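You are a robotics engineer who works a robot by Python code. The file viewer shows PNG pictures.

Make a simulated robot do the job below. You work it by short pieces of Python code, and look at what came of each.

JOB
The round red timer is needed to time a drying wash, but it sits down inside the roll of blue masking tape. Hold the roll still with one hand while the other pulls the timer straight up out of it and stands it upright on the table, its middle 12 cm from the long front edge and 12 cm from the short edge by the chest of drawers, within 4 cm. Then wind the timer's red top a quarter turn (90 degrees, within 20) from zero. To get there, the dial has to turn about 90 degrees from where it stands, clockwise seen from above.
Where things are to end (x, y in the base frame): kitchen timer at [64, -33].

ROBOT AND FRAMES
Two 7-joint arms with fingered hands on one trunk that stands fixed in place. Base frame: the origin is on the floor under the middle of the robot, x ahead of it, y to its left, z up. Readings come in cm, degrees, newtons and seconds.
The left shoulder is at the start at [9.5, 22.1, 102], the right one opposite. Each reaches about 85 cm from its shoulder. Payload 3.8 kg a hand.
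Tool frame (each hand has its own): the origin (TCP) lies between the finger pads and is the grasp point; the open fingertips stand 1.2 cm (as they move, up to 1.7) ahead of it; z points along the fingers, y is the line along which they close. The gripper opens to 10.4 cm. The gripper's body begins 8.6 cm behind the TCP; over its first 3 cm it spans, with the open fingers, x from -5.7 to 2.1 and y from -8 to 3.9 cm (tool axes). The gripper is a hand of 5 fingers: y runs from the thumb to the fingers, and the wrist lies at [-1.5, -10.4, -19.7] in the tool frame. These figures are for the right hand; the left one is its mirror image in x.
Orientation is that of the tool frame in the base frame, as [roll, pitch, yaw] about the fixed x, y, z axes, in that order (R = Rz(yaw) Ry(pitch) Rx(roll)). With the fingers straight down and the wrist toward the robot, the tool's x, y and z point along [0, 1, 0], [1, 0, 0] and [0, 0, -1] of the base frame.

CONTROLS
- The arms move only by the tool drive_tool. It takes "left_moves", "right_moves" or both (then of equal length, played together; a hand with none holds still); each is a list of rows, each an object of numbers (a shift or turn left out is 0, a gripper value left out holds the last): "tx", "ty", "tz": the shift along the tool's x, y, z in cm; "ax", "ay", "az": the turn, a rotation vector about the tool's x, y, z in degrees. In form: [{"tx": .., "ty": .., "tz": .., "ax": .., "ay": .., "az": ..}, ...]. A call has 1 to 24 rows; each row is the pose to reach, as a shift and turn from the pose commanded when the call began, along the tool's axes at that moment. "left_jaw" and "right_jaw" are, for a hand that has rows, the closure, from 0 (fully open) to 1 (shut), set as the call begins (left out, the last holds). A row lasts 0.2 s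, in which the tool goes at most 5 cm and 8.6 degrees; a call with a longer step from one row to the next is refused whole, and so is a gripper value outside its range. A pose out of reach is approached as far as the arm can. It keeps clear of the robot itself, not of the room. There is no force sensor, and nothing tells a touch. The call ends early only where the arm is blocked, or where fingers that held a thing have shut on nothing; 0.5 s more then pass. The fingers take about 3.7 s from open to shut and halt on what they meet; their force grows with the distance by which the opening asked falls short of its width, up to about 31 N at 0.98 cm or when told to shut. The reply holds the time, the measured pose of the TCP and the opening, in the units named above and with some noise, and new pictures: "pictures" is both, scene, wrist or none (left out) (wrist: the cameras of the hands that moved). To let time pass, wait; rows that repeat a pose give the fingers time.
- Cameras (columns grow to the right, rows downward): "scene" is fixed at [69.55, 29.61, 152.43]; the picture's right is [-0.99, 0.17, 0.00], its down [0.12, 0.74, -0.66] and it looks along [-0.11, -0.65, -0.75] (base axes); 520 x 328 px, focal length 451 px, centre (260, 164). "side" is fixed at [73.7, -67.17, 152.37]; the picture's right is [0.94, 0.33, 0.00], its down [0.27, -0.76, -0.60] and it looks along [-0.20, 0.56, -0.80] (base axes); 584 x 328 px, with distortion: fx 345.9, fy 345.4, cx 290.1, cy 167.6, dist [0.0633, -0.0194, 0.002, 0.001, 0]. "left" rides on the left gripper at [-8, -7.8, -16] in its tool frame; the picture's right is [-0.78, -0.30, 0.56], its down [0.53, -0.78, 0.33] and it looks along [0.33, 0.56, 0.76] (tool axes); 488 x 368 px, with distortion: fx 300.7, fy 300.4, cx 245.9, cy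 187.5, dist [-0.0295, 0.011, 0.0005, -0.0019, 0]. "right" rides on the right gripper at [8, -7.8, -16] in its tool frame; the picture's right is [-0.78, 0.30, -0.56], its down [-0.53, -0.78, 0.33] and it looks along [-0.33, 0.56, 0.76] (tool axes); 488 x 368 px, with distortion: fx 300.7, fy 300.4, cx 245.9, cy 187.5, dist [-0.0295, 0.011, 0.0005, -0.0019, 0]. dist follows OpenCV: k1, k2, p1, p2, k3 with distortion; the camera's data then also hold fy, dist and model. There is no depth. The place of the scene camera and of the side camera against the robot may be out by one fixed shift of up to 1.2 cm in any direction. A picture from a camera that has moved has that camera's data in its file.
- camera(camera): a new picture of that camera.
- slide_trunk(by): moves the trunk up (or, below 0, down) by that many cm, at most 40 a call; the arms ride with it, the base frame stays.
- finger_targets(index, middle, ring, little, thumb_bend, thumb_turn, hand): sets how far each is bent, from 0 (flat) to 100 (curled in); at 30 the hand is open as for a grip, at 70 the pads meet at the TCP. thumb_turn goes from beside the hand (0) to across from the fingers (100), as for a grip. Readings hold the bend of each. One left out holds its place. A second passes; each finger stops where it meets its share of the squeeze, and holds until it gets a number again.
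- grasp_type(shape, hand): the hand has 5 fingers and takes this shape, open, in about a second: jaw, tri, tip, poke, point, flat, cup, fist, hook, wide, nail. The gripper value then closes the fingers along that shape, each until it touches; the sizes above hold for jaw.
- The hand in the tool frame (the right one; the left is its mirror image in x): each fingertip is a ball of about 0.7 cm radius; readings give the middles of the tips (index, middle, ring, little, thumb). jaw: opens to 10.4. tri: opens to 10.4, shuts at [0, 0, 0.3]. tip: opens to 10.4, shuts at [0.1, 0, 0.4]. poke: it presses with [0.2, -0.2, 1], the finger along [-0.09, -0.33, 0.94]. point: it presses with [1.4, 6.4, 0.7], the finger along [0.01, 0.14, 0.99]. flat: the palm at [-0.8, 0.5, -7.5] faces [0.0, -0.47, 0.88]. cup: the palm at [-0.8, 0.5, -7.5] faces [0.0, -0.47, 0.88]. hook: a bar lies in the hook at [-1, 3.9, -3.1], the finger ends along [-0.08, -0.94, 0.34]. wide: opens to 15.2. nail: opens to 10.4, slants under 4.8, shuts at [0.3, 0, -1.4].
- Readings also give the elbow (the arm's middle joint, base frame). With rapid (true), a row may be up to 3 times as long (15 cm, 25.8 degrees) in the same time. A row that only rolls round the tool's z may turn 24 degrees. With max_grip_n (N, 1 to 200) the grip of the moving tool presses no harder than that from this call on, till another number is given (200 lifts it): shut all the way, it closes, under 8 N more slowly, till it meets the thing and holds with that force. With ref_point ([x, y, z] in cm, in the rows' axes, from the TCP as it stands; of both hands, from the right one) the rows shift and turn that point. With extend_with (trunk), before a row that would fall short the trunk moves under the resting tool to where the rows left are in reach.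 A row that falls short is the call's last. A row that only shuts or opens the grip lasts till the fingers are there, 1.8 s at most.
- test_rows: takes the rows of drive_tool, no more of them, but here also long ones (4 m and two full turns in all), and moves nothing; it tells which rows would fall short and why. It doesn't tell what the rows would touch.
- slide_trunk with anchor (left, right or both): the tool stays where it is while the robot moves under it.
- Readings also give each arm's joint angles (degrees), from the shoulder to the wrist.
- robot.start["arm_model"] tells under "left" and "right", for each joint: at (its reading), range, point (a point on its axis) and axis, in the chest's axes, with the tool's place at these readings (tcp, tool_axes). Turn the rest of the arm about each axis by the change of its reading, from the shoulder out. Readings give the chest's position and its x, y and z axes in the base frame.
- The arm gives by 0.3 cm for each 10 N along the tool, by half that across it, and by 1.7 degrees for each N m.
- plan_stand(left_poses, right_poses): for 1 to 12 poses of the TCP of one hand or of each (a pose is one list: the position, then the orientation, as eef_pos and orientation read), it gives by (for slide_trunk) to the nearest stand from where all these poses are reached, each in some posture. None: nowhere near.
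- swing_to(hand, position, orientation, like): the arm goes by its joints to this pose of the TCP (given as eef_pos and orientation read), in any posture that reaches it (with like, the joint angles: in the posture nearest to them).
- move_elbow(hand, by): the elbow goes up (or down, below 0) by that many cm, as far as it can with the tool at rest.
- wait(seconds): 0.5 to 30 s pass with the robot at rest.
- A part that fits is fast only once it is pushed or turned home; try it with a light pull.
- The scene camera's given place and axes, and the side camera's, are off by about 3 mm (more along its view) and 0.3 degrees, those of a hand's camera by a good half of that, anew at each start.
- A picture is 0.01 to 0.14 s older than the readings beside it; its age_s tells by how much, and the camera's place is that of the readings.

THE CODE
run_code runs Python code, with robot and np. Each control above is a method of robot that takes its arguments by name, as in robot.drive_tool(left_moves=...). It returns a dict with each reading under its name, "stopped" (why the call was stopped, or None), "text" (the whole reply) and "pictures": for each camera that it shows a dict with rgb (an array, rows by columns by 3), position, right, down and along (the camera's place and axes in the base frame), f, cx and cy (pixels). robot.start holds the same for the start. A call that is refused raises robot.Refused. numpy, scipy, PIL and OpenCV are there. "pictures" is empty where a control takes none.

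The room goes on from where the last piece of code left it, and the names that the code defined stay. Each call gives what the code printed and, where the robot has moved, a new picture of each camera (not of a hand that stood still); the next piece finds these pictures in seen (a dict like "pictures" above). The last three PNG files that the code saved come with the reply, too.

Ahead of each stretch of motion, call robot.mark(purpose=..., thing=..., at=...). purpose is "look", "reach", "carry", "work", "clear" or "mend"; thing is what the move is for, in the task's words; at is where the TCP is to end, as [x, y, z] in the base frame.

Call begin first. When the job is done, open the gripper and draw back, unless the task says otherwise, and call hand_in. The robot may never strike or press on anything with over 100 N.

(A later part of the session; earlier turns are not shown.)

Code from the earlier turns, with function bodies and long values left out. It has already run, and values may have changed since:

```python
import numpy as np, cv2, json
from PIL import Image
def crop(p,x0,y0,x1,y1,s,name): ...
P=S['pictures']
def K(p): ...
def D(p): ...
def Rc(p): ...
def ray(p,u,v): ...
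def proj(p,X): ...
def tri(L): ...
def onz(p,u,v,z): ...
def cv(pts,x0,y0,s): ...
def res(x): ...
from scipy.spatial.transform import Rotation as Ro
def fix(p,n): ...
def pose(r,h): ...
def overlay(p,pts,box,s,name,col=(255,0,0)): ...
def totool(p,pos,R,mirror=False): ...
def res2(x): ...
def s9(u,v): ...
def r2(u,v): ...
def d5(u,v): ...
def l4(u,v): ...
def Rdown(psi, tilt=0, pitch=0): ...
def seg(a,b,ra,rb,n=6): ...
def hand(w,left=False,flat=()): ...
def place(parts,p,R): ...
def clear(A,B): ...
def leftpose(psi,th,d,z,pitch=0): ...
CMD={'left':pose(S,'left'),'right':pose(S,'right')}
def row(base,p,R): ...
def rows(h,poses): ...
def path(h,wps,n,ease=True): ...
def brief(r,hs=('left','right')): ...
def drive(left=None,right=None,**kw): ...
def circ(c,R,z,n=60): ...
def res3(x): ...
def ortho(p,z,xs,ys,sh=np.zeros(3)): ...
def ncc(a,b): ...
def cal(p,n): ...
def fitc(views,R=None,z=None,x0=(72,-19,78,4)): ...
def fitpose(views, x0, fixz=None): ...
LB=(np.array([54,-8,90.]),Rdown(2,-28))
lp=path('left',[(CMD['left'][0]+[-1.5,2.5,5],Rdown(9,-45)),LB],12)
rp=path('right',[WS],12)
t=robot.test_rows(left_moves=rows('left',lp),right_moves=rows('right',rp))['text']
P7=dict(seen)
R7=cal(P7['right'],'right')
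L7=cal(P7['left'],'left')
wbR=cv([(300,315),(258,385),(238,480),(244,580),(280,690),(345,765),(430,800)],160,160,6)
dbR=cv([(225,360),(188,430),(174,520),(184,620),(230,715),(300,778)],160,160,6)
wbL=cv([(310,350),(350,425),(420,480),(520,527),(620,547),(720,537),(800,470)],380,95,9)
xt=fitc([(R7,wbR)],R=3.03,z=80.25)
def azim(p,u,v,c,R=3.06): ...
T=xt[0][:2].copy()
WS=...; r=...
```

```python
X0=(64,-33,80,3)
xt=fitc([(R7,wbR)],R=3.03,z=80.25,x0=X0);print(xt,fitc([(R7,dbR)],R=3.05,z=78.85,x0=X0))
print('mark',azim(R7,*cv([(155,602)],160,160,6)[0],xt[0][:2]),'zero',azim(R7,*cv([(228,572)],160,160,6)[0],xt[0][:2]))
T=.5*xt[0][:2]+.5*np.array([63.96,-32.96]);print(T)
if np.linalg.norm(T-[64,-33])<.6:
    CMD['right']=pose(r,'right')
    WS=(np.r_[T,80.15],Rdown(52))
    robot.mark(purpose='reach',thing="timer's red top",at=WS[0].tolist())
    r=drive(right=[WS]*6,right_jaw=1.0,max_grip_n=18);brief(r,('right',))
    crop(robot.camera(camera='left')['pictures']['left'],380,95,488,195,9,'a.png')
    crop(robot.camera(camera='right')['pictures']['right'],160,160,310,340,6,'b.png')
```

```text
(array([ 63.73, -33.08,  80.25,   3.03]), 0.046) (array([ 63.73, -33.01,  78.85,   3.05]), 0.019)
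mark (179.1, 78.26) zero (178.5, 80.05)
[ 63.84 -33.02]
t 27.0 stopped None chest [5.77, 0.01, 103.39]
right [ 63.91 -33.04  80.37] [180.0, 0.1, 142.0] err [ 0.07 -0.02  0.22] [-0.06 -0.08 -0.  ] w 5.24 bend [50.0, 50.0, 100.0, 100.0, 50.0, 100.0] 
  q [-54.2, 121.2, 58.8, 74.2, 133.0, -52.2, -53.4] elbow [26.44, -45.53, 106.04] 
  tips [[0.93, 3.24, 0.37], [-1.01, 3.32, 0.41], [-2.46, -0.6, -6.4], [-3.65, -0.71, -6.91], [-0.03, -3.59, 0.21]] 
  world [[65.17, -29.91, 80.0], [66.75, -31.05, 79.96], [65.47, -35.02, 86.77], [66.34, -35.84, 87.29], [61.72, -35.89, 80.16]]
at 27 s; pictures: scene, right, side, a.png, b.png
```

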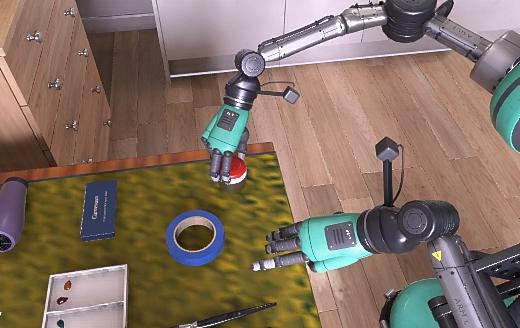

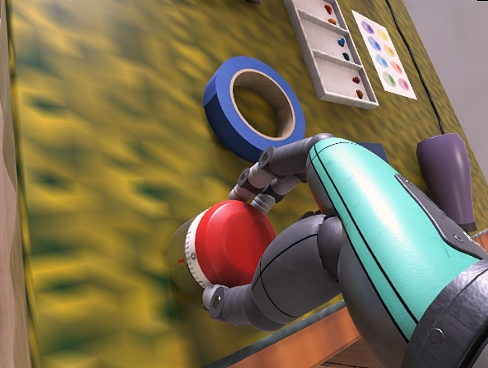

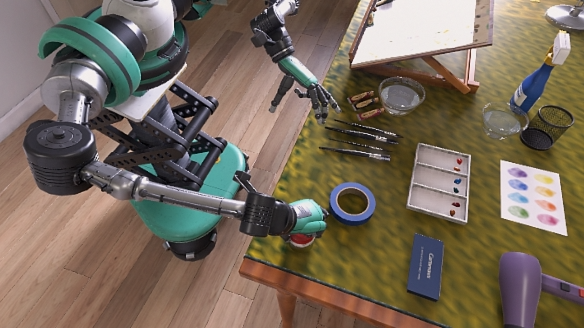

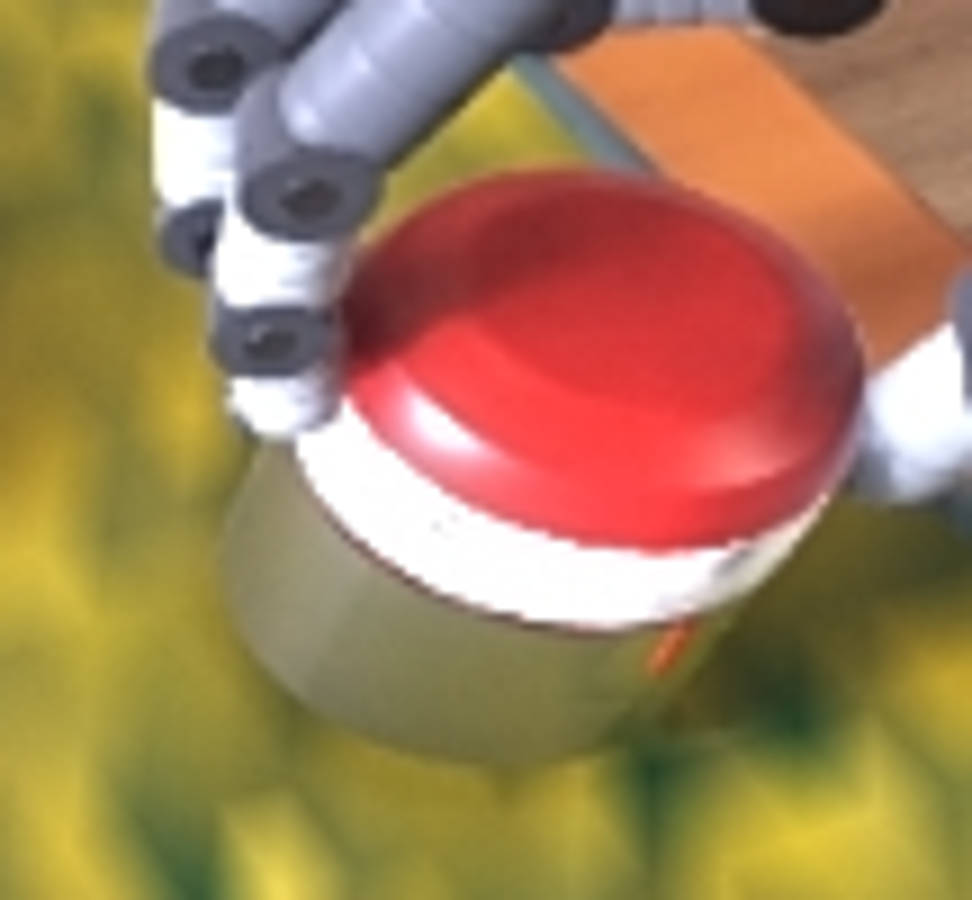

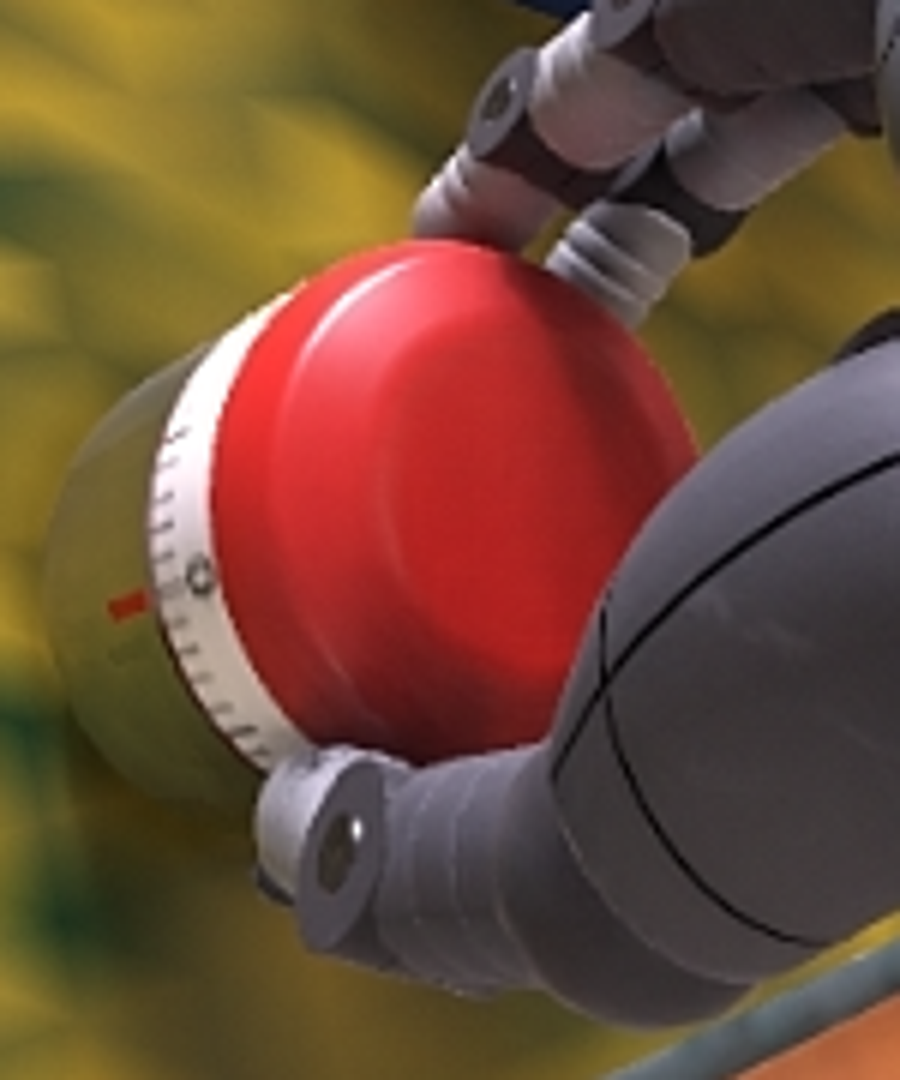

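```python
r8=r
CMD['right']=pose(r,'right');p0,R0=CMD['right']
AX=p0+R0@[0,-.15,0]
def wind(a,dz):
    Q=Ro.from_euler('z',-a,degrees=True).as_matrix();return (AX+Q@(p0-AX)+[0,0,-dz],Q@R0)
robot.mark(purpose='work',thing="timer's red top",at=wind(90,.45)[0].tolist())
r=drive(right=[wind(0,.3),wind(1,.45)]+[wind(a,.45) for a in(5,11,18,25,32,38,42)]);brief(r,('right',))
qL=robot.camera(camera='left')['pictures']['left'];qR=robot.camera(camera='right')['pictures']['right']
crop(qL,380,95,488,195,9,'a.png');crop(qR,160,160,310,340,6,'b.png')
```

```text
t 29.4 stopped None chest [5.7, 0.03, 103.4]
right [ 64.06 -33.04  80.22] [179.9, 0.3, 100.1] err [0.09 0.09 0.3 ] [-0.18 -0.13  0.1 ] w 5.23 bend [51.0, 50.0, 100.0, 100.0, 51.0, 100.0] 
  q [-33.7, 123.1, 34.0, 93.7, 95.5, -32.6, 22.4] elbow [24.51, -45.73, 111.12] 
  tips [[0.69, 3.18, 0.45], [-0.94, 3.33, 0.38], [-2.52, -0.41, -6.57], [-3.69, -0.58, -7.04], [0.03, -3.7, 0.37]] 
  world [[67.07, -31.81, 79.77], [67.5, -33.38, 79.85], [64.08, -35.56, 86.8], [64.12, -36.74, 87.28], [60.41, -33.66, 79.84]]
at 29 s; pictures: scene, right, side, a.png, b.png
```

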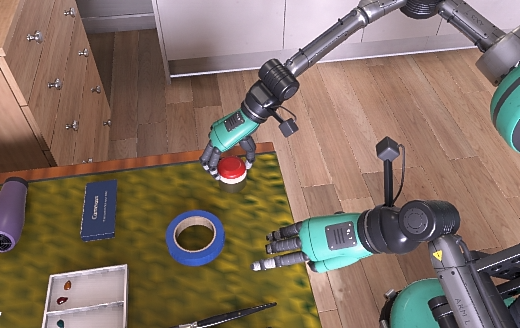

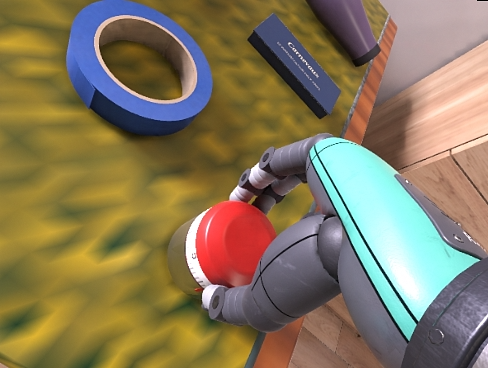

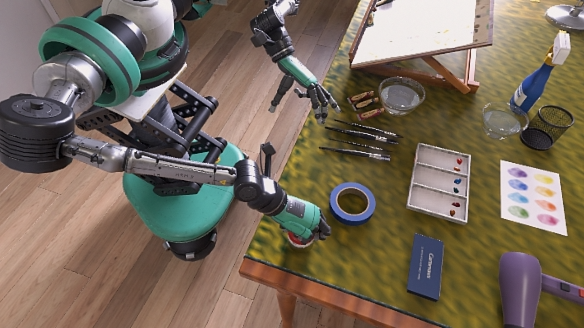

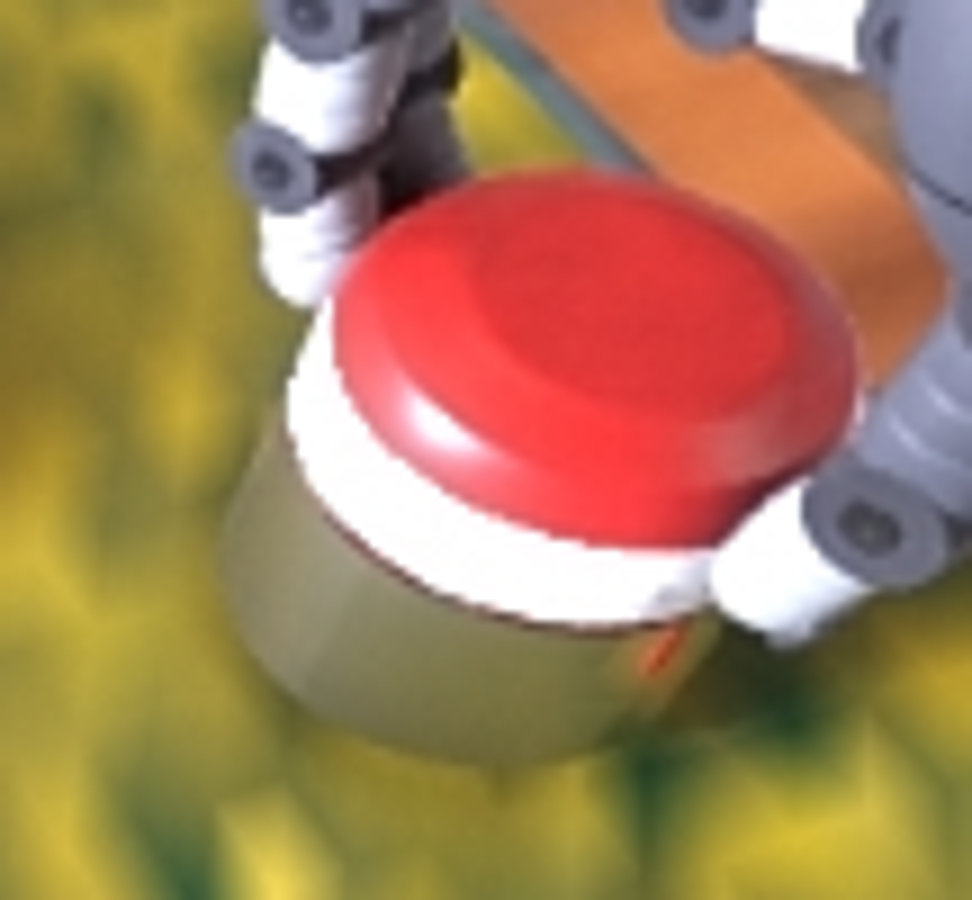

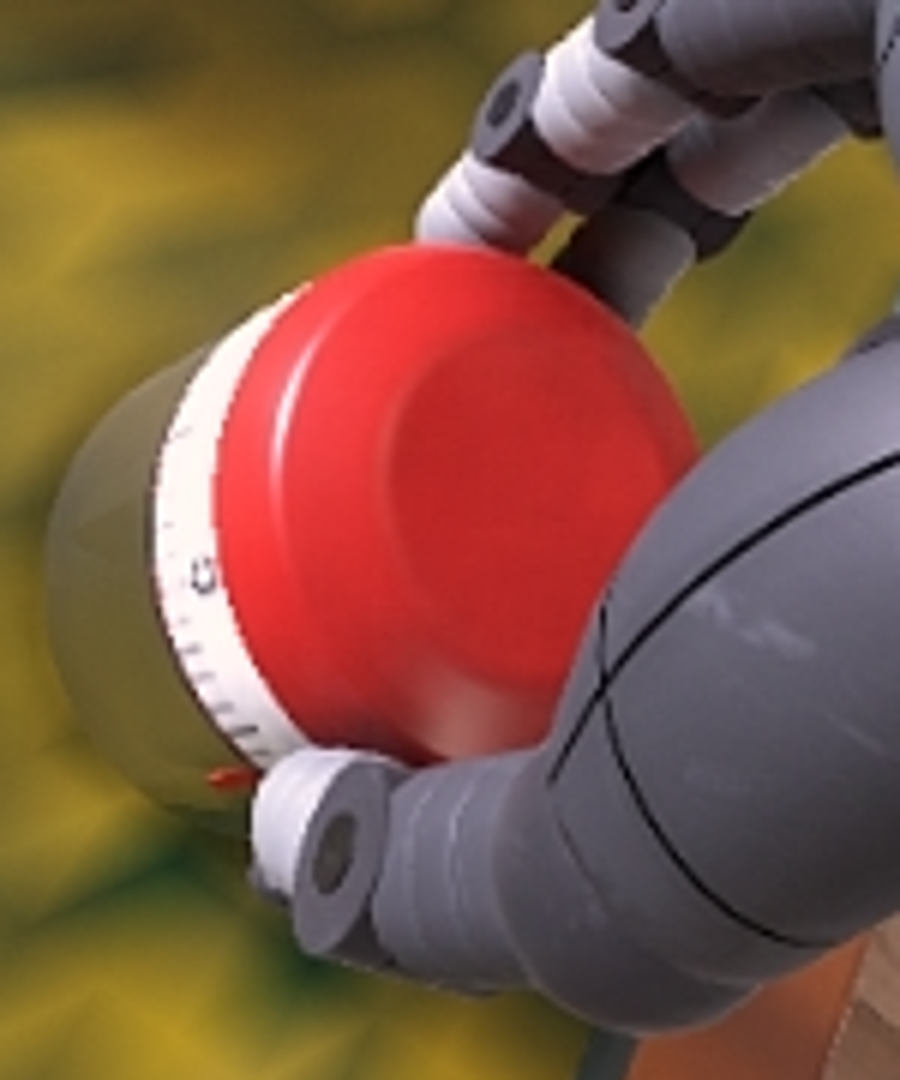

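```python
r=drive(right=[wind(a,.45) for a in(46,52,59,66,73,80,86,90,92)]);brief(r,('right',))
qL=robot.camera(camera='left')['pictures']['left'];qR=robot.camera(camera='right')['pictures']['right']
crop(qL,380,95,488,195,9,'a.png');crop(qR,160,160,310,340,6,'b.png')
```

```text
t 31.6 stopped None chest [5.69, 0.04, 103.37]
right [ 63.85 -33.26  80.25] [180.0, -0.1, 49.8] err [-0.08 -0.01  0.33] [ 0.15 -0.13 -0.2 ] w 5.24 bend [51.0, 50.0, 100.0, 100.0, 50.0, 100.0] 
  q [-36.2, 134.1, 36.7, 96.2, 72.4, -59.7, 93.5] elbow [28.11, -41.8, 113.06] 
  tips [[0.69, 3.18, 0.45], [-0.94, 3.33, 0.38], [-2.52, -0.41, -6.57], [-3.69, -0.58, -7.04], [-0.11, -3.7, 0.28]] 
  world [[66.72, -34.78, 79.8], [65.79, -36.13, 79.87], [61.9, -34.93, 86.82], [61.02, -35.71, 87.28], [60.95, -30.96, 79.97]]
at 32 s; pictures: scene, right, side, a.png, b.png
```

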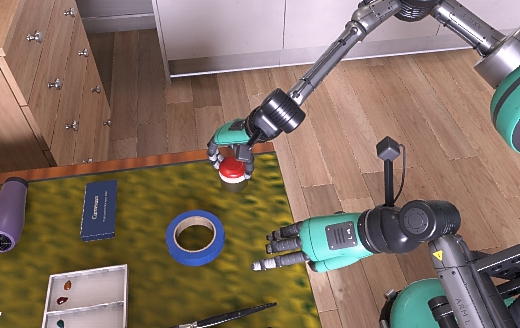

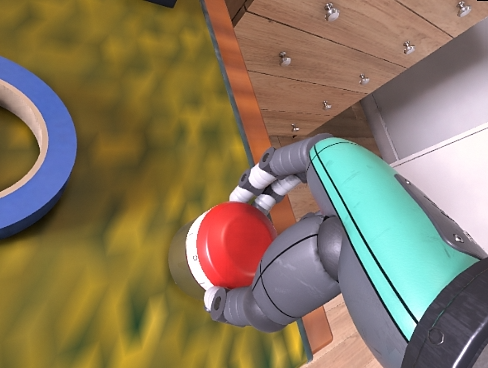

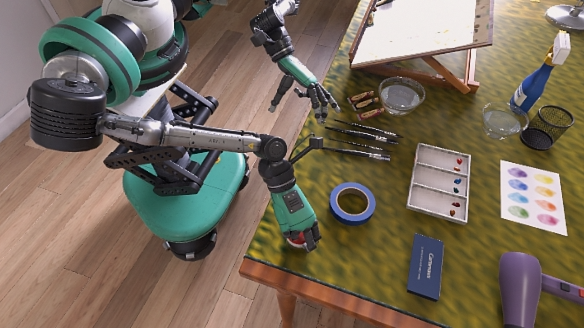

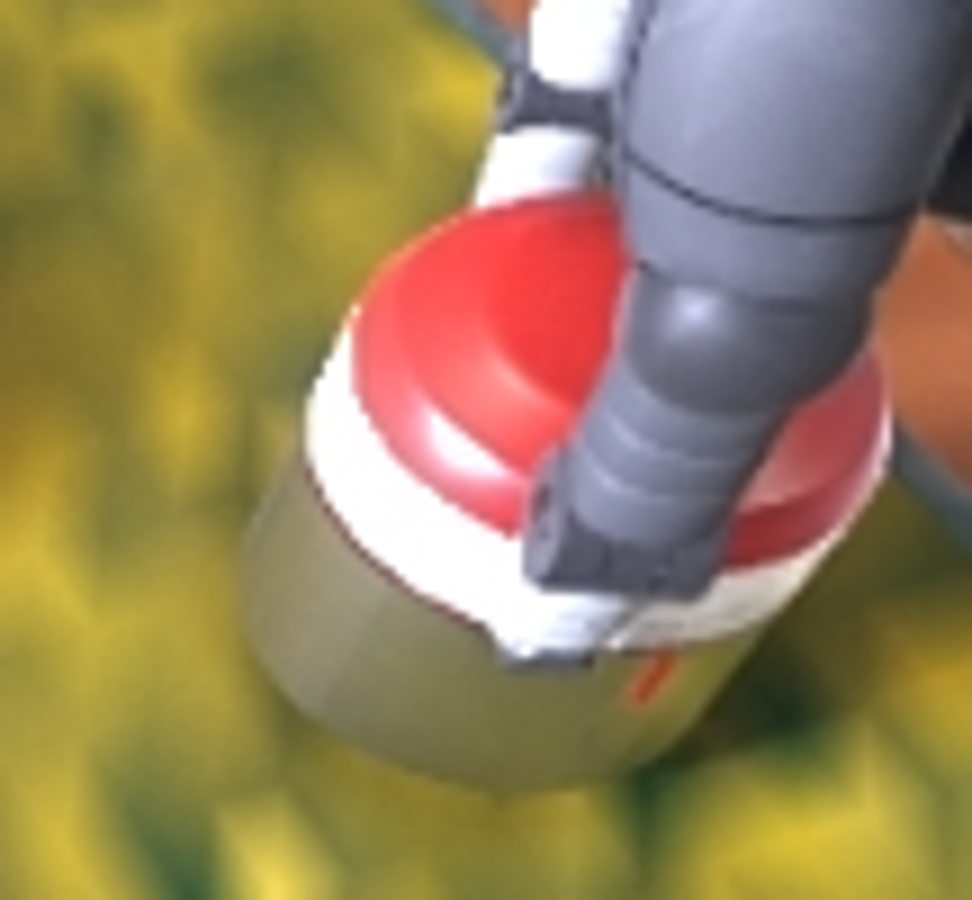

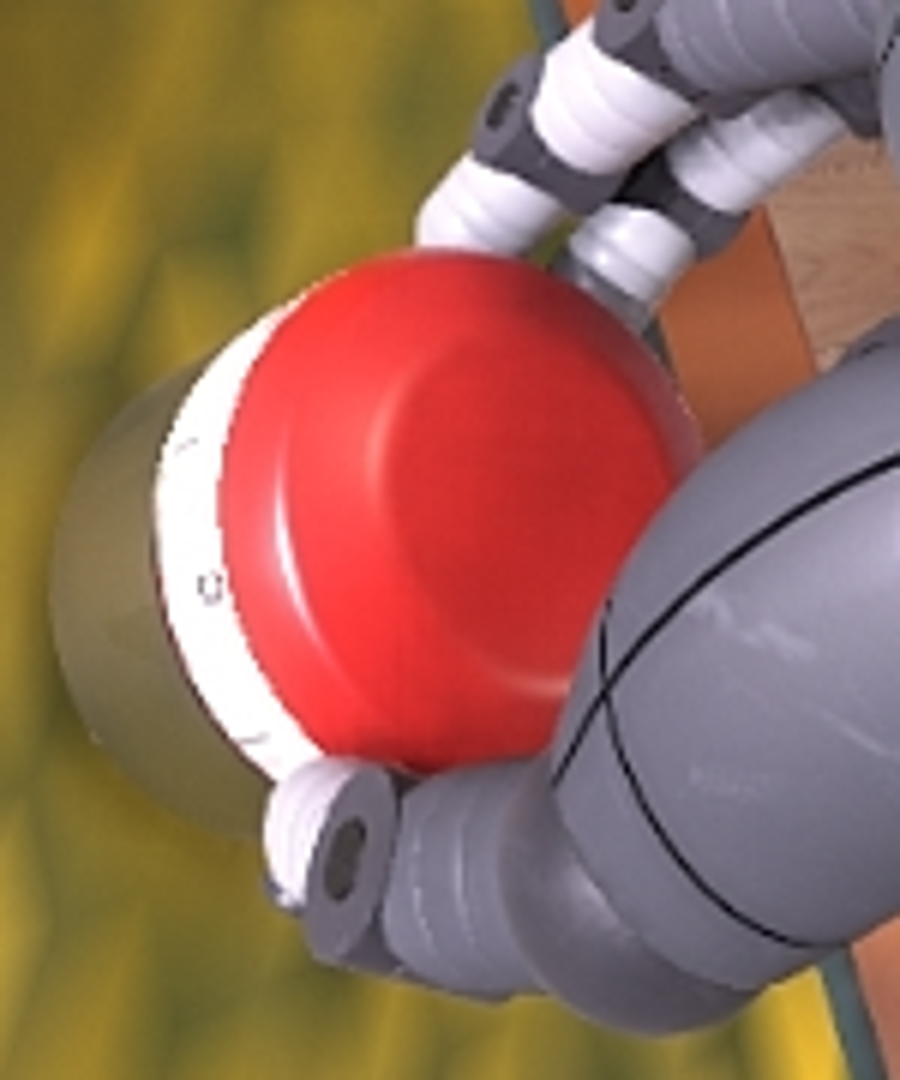

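```python
L9=cal(qL,'left');R9=cal(qR,'right')
cL=fitc([(L9,cv([(352,365),(385,440),(450,500),(515,537),(730,572),(810,545),(870,480)],380,95,9))],R=3.03,z=80.25,x0=X0)
cR_=fitc([(R9,cv([(290,315),(245,390),(222,480),(228,590),(262,690),(320,755)],160,160,6))],R=3.03,z=80.25,x0=X0)
print(cL,cR_,'mark',azim(L9,*cv([(654,680)],380,95,9)[0],cL[0][:2]),'(was 184.6) zero',azim(R9,*cv([(210,587)],160,160,6)[0],cR_[0][:2]),'(was 178.5)')
```

```text
(array([ 63.44, -33.27,  80.25,   3.03]), 0.025) (array([ 63.85, -33.12,  80.25,   3.03]), 0.027) mark (170.9, 78.03) (was 184.6) zero (87.6, 79.97) (was 178.5)
at 32 s; pictures: none, as the robot has not moved
```

```python
rp=[wind(93,.6)]+[wind(a,.6) for a in(97,102,105)]
t=robot.test_rows(right_moves=rows('right',rp))['text'];print(t)
if t.startswith('every'):
    robot.mark(purpose='work',thing="timer's red top",at=rp[-1][0].tolist())
    r=drive(right=rp);brief(r,('right',))
    qL=robot.camera(camera='left')['pictures']['left'];qR=robot.camera(camera='right')['pictures']['right']
    crop(qL,380,95,488,195,9,'a.png');crop(qR,160,160,310,340,6,'b.png')
```

```text
every row is in reach
right fingertips at the last pose, as now bent (base frame): [[66.4, -35.4, 79.3], [65.1, -36.5, 79.4], [61.6, -34.5, 86.2], [60.5, -35.0, 86.7], [61.6, -30.4, 79.4]]
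t 32.8 stopped None chest [5.67, 0.0, 103.15]
right [ 63.84 -33.31  80.24] [179.5, -0.1, 37.1] err [-0.07 -0.03  0.47] [-0.28 -0.46  0.1 ] w 5.22 bend [51.0, 50.0, 100.0, 100.0, 50.0, 100.0] 
  q [-40.1, 136.7, 41.0, 93.1, 73.5, -69.1, 103.6] elbow [29.76, -40.74, 112.46] 
  tips [[0.69, 3.18, 0.45], [-0.89, 3.41, 0.35], [-2.52, -0.41, -6.57], [-3.69, -0.58, -7.04], [-0.11, -3.7, 0.28]] 
  world [[66.31, -35.43, 79.82], [65.19, -36.57, 79.92], [61.54, -34.46, 86.8], [60.5, -35.03, 87.27], [61.52, -30.43, 79.93]]
at 33 s; pictures: scene, right, side, a.png, b.png
```

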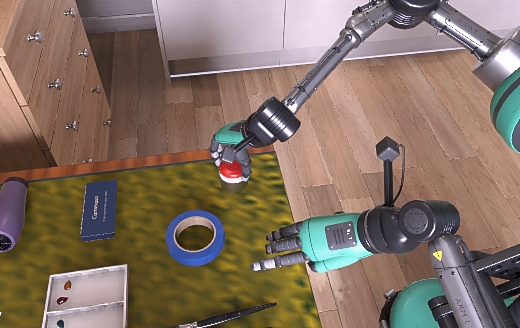

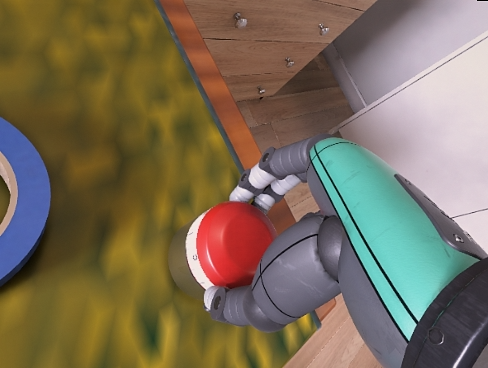

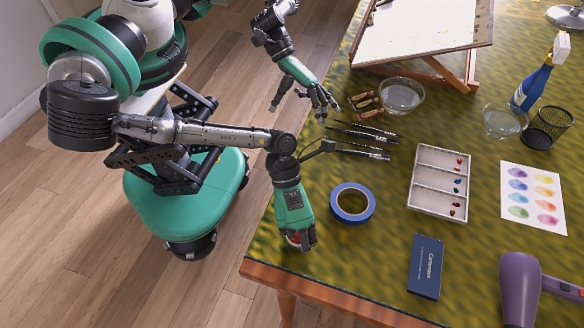

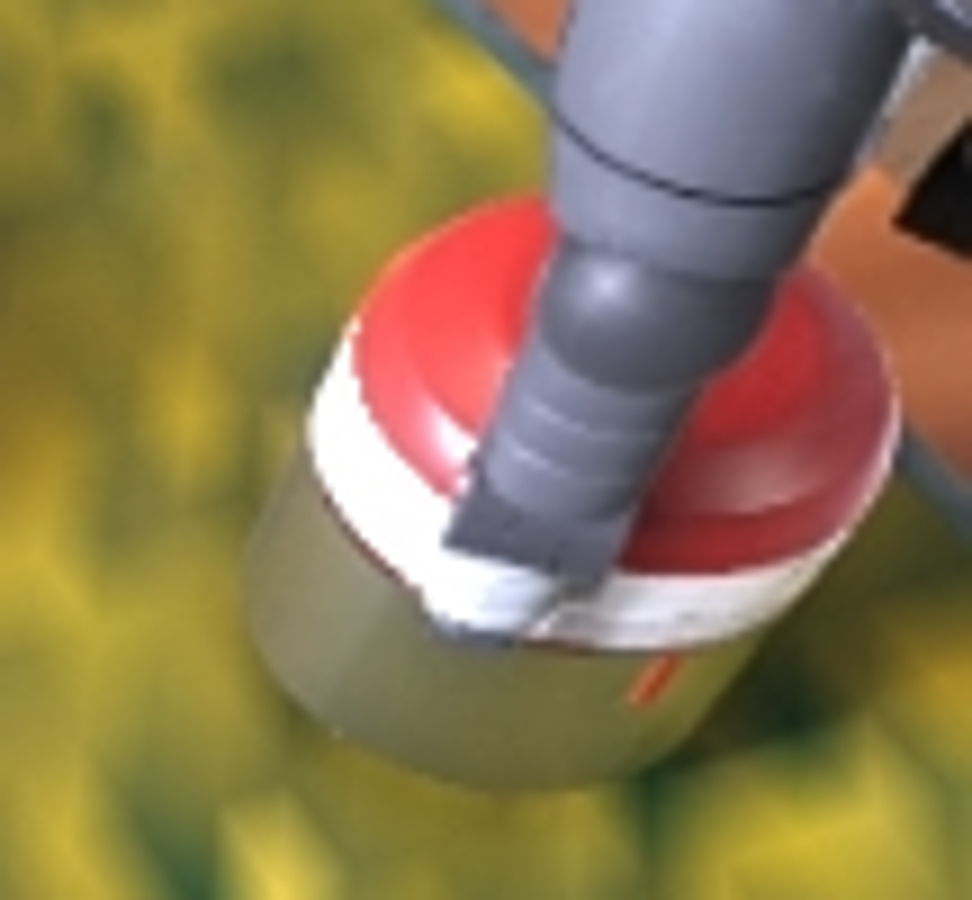

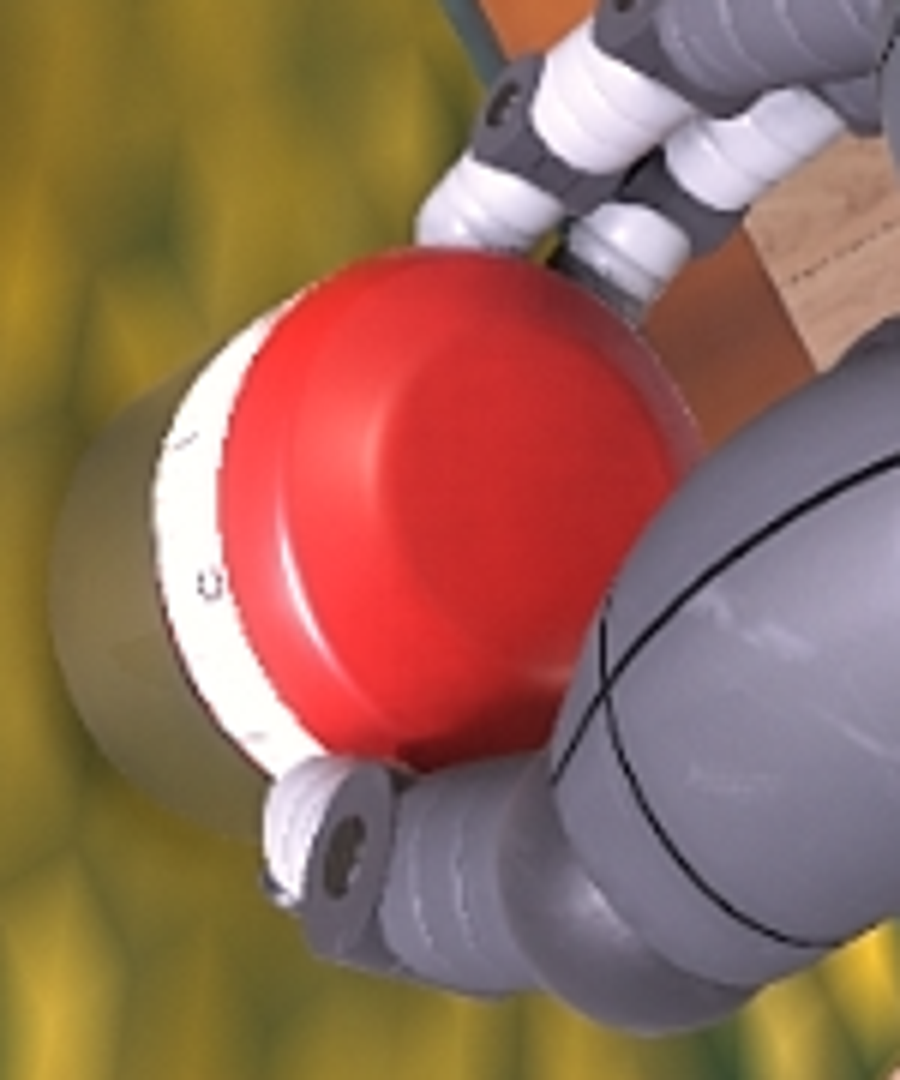

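```python
RB=(np.array([50,-41,91.]),Rdown(-3))
robot.mark(purpose='clear',thing='round red timer',at=RB[0].tolist())
r=drive(right=[wind(105,.1)],right_jaw=0.15);print(r['right_width'])
if r['right_width']>7.5:
    c=CMD['right']
    rp=path('right',[(c[0]+[0,0,4.5],c[1]),(c[0]+[-3,-1.5,8],Rdown(-40)),RB],14)
    t=robot.test_rows(right_moves=rows('right',rp))['text'];print(t)
    if t.startswith('every'):
        r=drive(right=rp,right_jaw=0.0);brief(r)
        qL=robot.camera(camera='left')['pictures']['left'];qR=robot.camera(camera='right')['pictures']['right']
        u,v=proj(qR,[[63.7,-33.2,78.5]])[0].astype(int)
        crop(qL,380,95,488,195,9,'a.png');crop(qR,u-48,v-45,u+48,v+51,10,'b.png');print(u,v)
```

```text
5.76
at 33 s; pictures: scene, right, side
```

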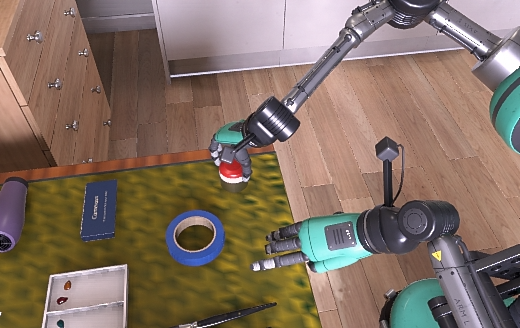

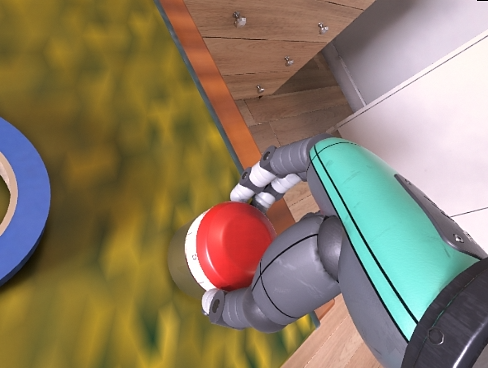

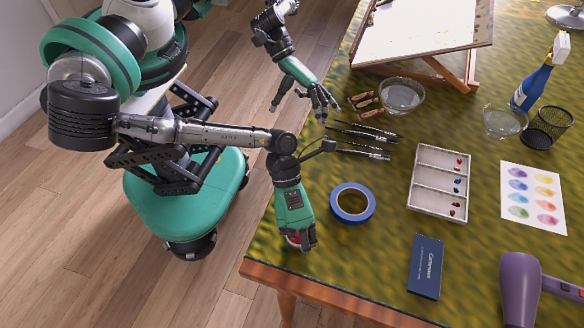

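```python
r=drive(right=[CMD['right']],right_jaw=0.1);print(r['right_width'])
if r['right_width']>7.2:
    c=CMD['right']
    rp=path('right',[(c[0]+[0,0,4.5],c[1]),(c[0]+[-3,-1.5,8],Rdown(-40)),RB],14)
    t=robot.test_rows(right_moves=rows('right',rp))['text'];print(t)
    if t.startswith('every'):
        r=drive(right=rp,right_jaw=0.0);brief(r)
        qL=robot.camera(camera='left')['pictures']['left'];qR=robot.camera(camera='right')['pictures']['right']
        u,v=proj(qR,[[63.7,-33.2,78.5]])[0].astype(int)
        crop(qL,380,95,488,195,9,'a.png');crop(qR,u-48,v-45,u+48,v+51,10,'b.png');print(u,v)
```

```text
9.51
every row is in reach
right fingertips at the last pose, as now bent (base frame): [[55.4, -40.4, 90.5], [55.3, -42.2, 90.5], [49.1, -43.5, 96.5], [48.9, -44.6, 97.1], [44.4, -40.7, 90.6]]
t 37.6 stopped None chest [5.76, 0.06, 103.1]
left [53.91 -8.22 90.15] [179.8, 28.1, 91.8] err [-0.09 -0.22  0.15] [-0.09 -0.18 -0.11] w 11.17 bend [27.0, 26.0, 0.0, 92.0, 24.0, 97.0] 
  q [94.2, 26.6, -68.8, 112.5, 49.3, -79.1, 91.7] elbow [36.38, 32.65, 96.92] 
  tips [[-0.69, 6.32, 0.06], [1.13, 6.61, 0.31], [3.17, 9.85, -2.34], [3.32, -1.55, -5.31], [0.09, -6.39, 0.02]] 
  world [[60.25, -8.65, 90.44], [60.49, -7.15, 89.36], [63.62, -4.0, 90.75], [52.17, -2.84, 93.27], [47.52, -8.36, 90.07]]
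right [ 49.76 -41.01  90.94] [179.7, -0.1, 87.1] err [-0.24 -0.01 -0.06] [ 0.08 -0.3   0.1 ] w 9.76 bend [31.0, 30.0, 95.0, 96.0, 33.0, 98.0] 
  q [-3.8, 79.4, 41.9, 118.7, 75.2, -78.7, 24.6] elbow [10.42, -51.1, 98.04] 
  tips [[0.89, 5.77, 0.21], [-0.97, 5.85, 0.39], [-2.47, -0.63, -5.59], [-3.6, -0.75, -6.21], [-0.01, -5.98, 0.21]] 
  world [[55.57, -40.41, 90.76], [55.56, -42.27, 90.58], [48.98, -43.45, 96.52], [48.8, -44.58, 97.14], [43.79, -40.72, 90.7]]
157 122
at 38 s; pictures: scene, right, side, a.png, b.png
```

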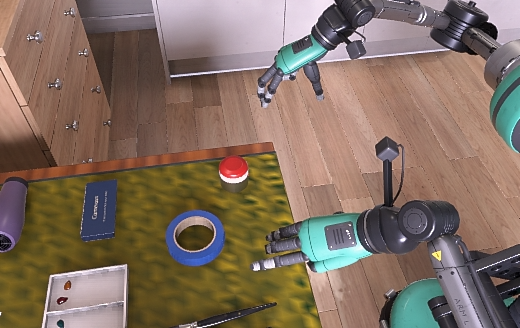

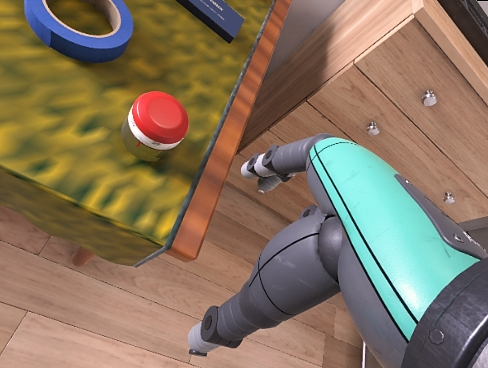

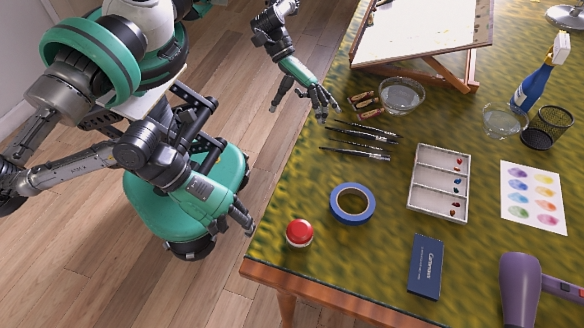

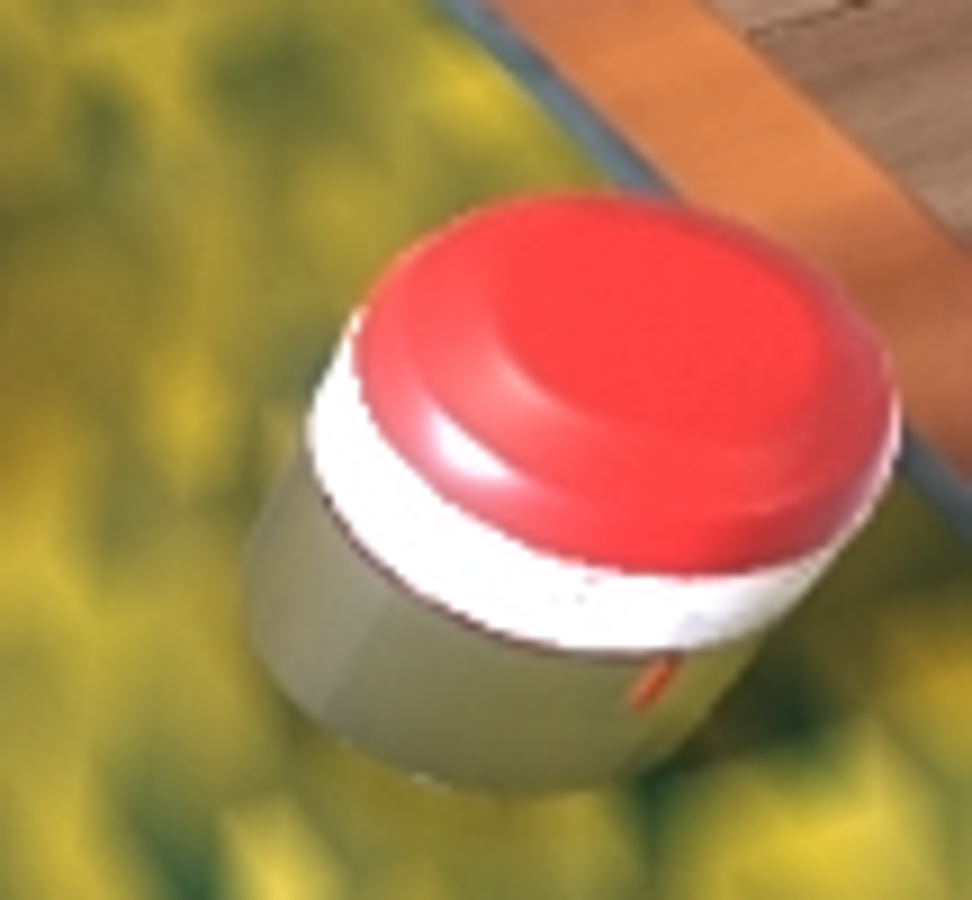

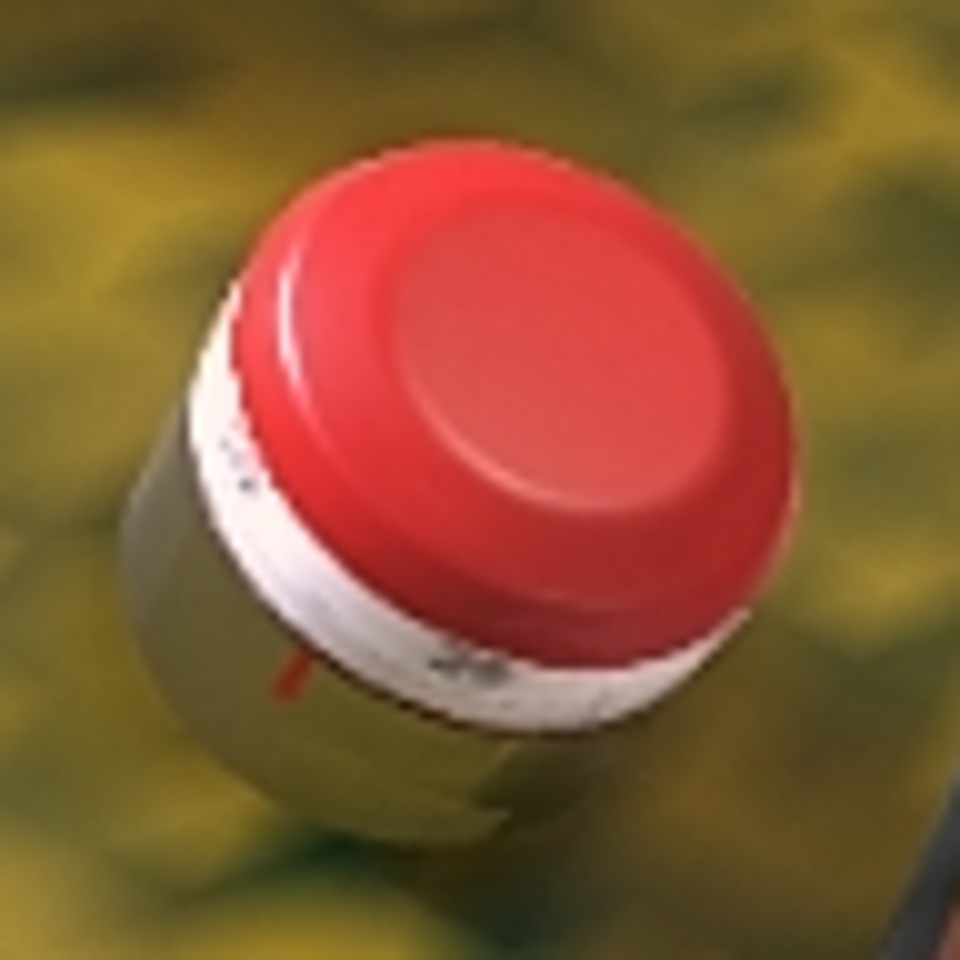

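```python
RF=cal(qR,'right');o=(157-48,122-45,10)
cF=fitc([(RF,cv([(232,350),(255,450),(330,555),(420,622),(520,660),(600,670),(690,648)],*o))],R=3.03,z=80.25,x0=X0);print(cF)
m=azim(RF,*cv([(295,675)],*o)[0],cF[0][:2])[0];a20=azim(RF,*cv([(472,666)],*o)[0],cF[0][:2])[0];a10=azim(RF,*cv([(238,462)],*o)[0],cF[0][:2])[0]
print(m,a10,a20,'dial',120-(a20-m),60+(m-a10))
print('roll',fitc([(cal(qL,'left'),[(265,129),(306,102),(349,129),(311,155)])],R=5.5,z=77.85))
Image.fromarray(np.vstack([P['side']['rgb'][:,230:],seen['side']['rgb'][:,230:]])).resize((708,1312),Image.BICUBIC).save('a.png')
```

```text
(array([ 63.44, -33.01,  80.25,   3.03]), 0.011)
169.4 136.6 195.8 dial 93.6 92.80000000000001
roll (array([ 73.1 , -20.01,  77.85,   5.5 ]), 0.324)
at 38 s; pictures: a.png
```

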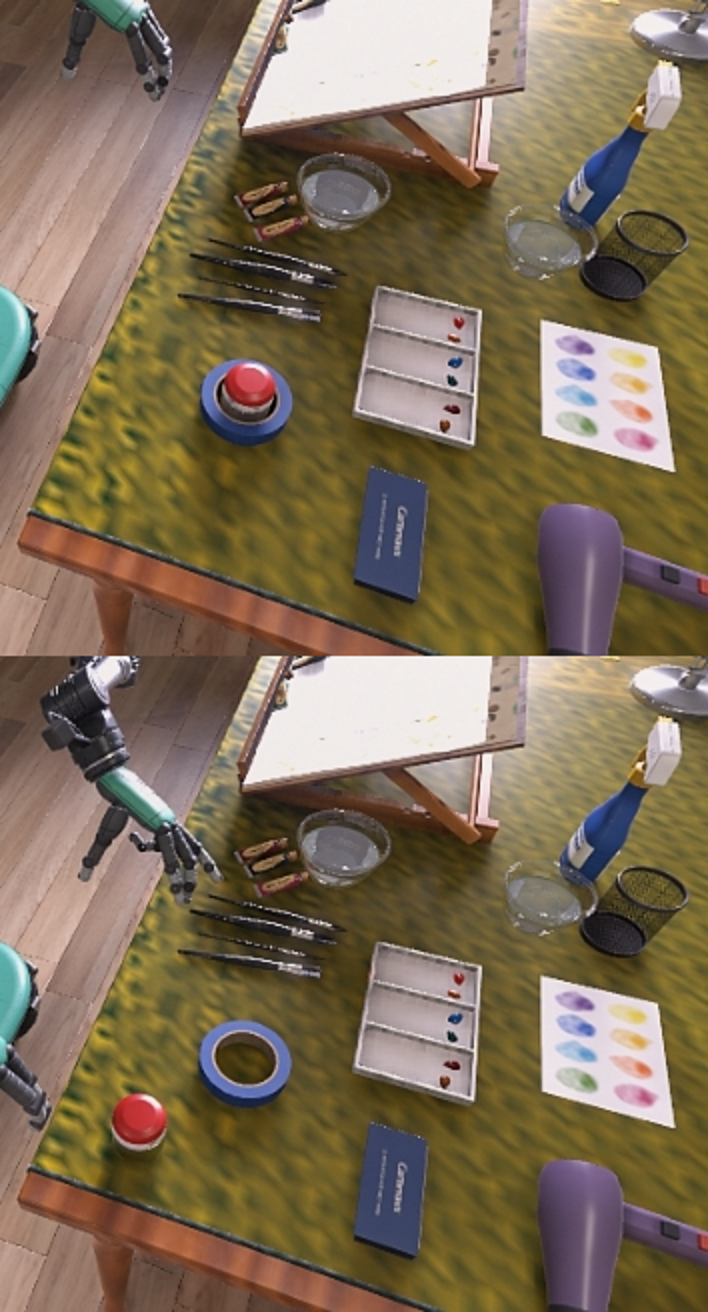

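Request:
hand_in()

```text
Handed in.
```

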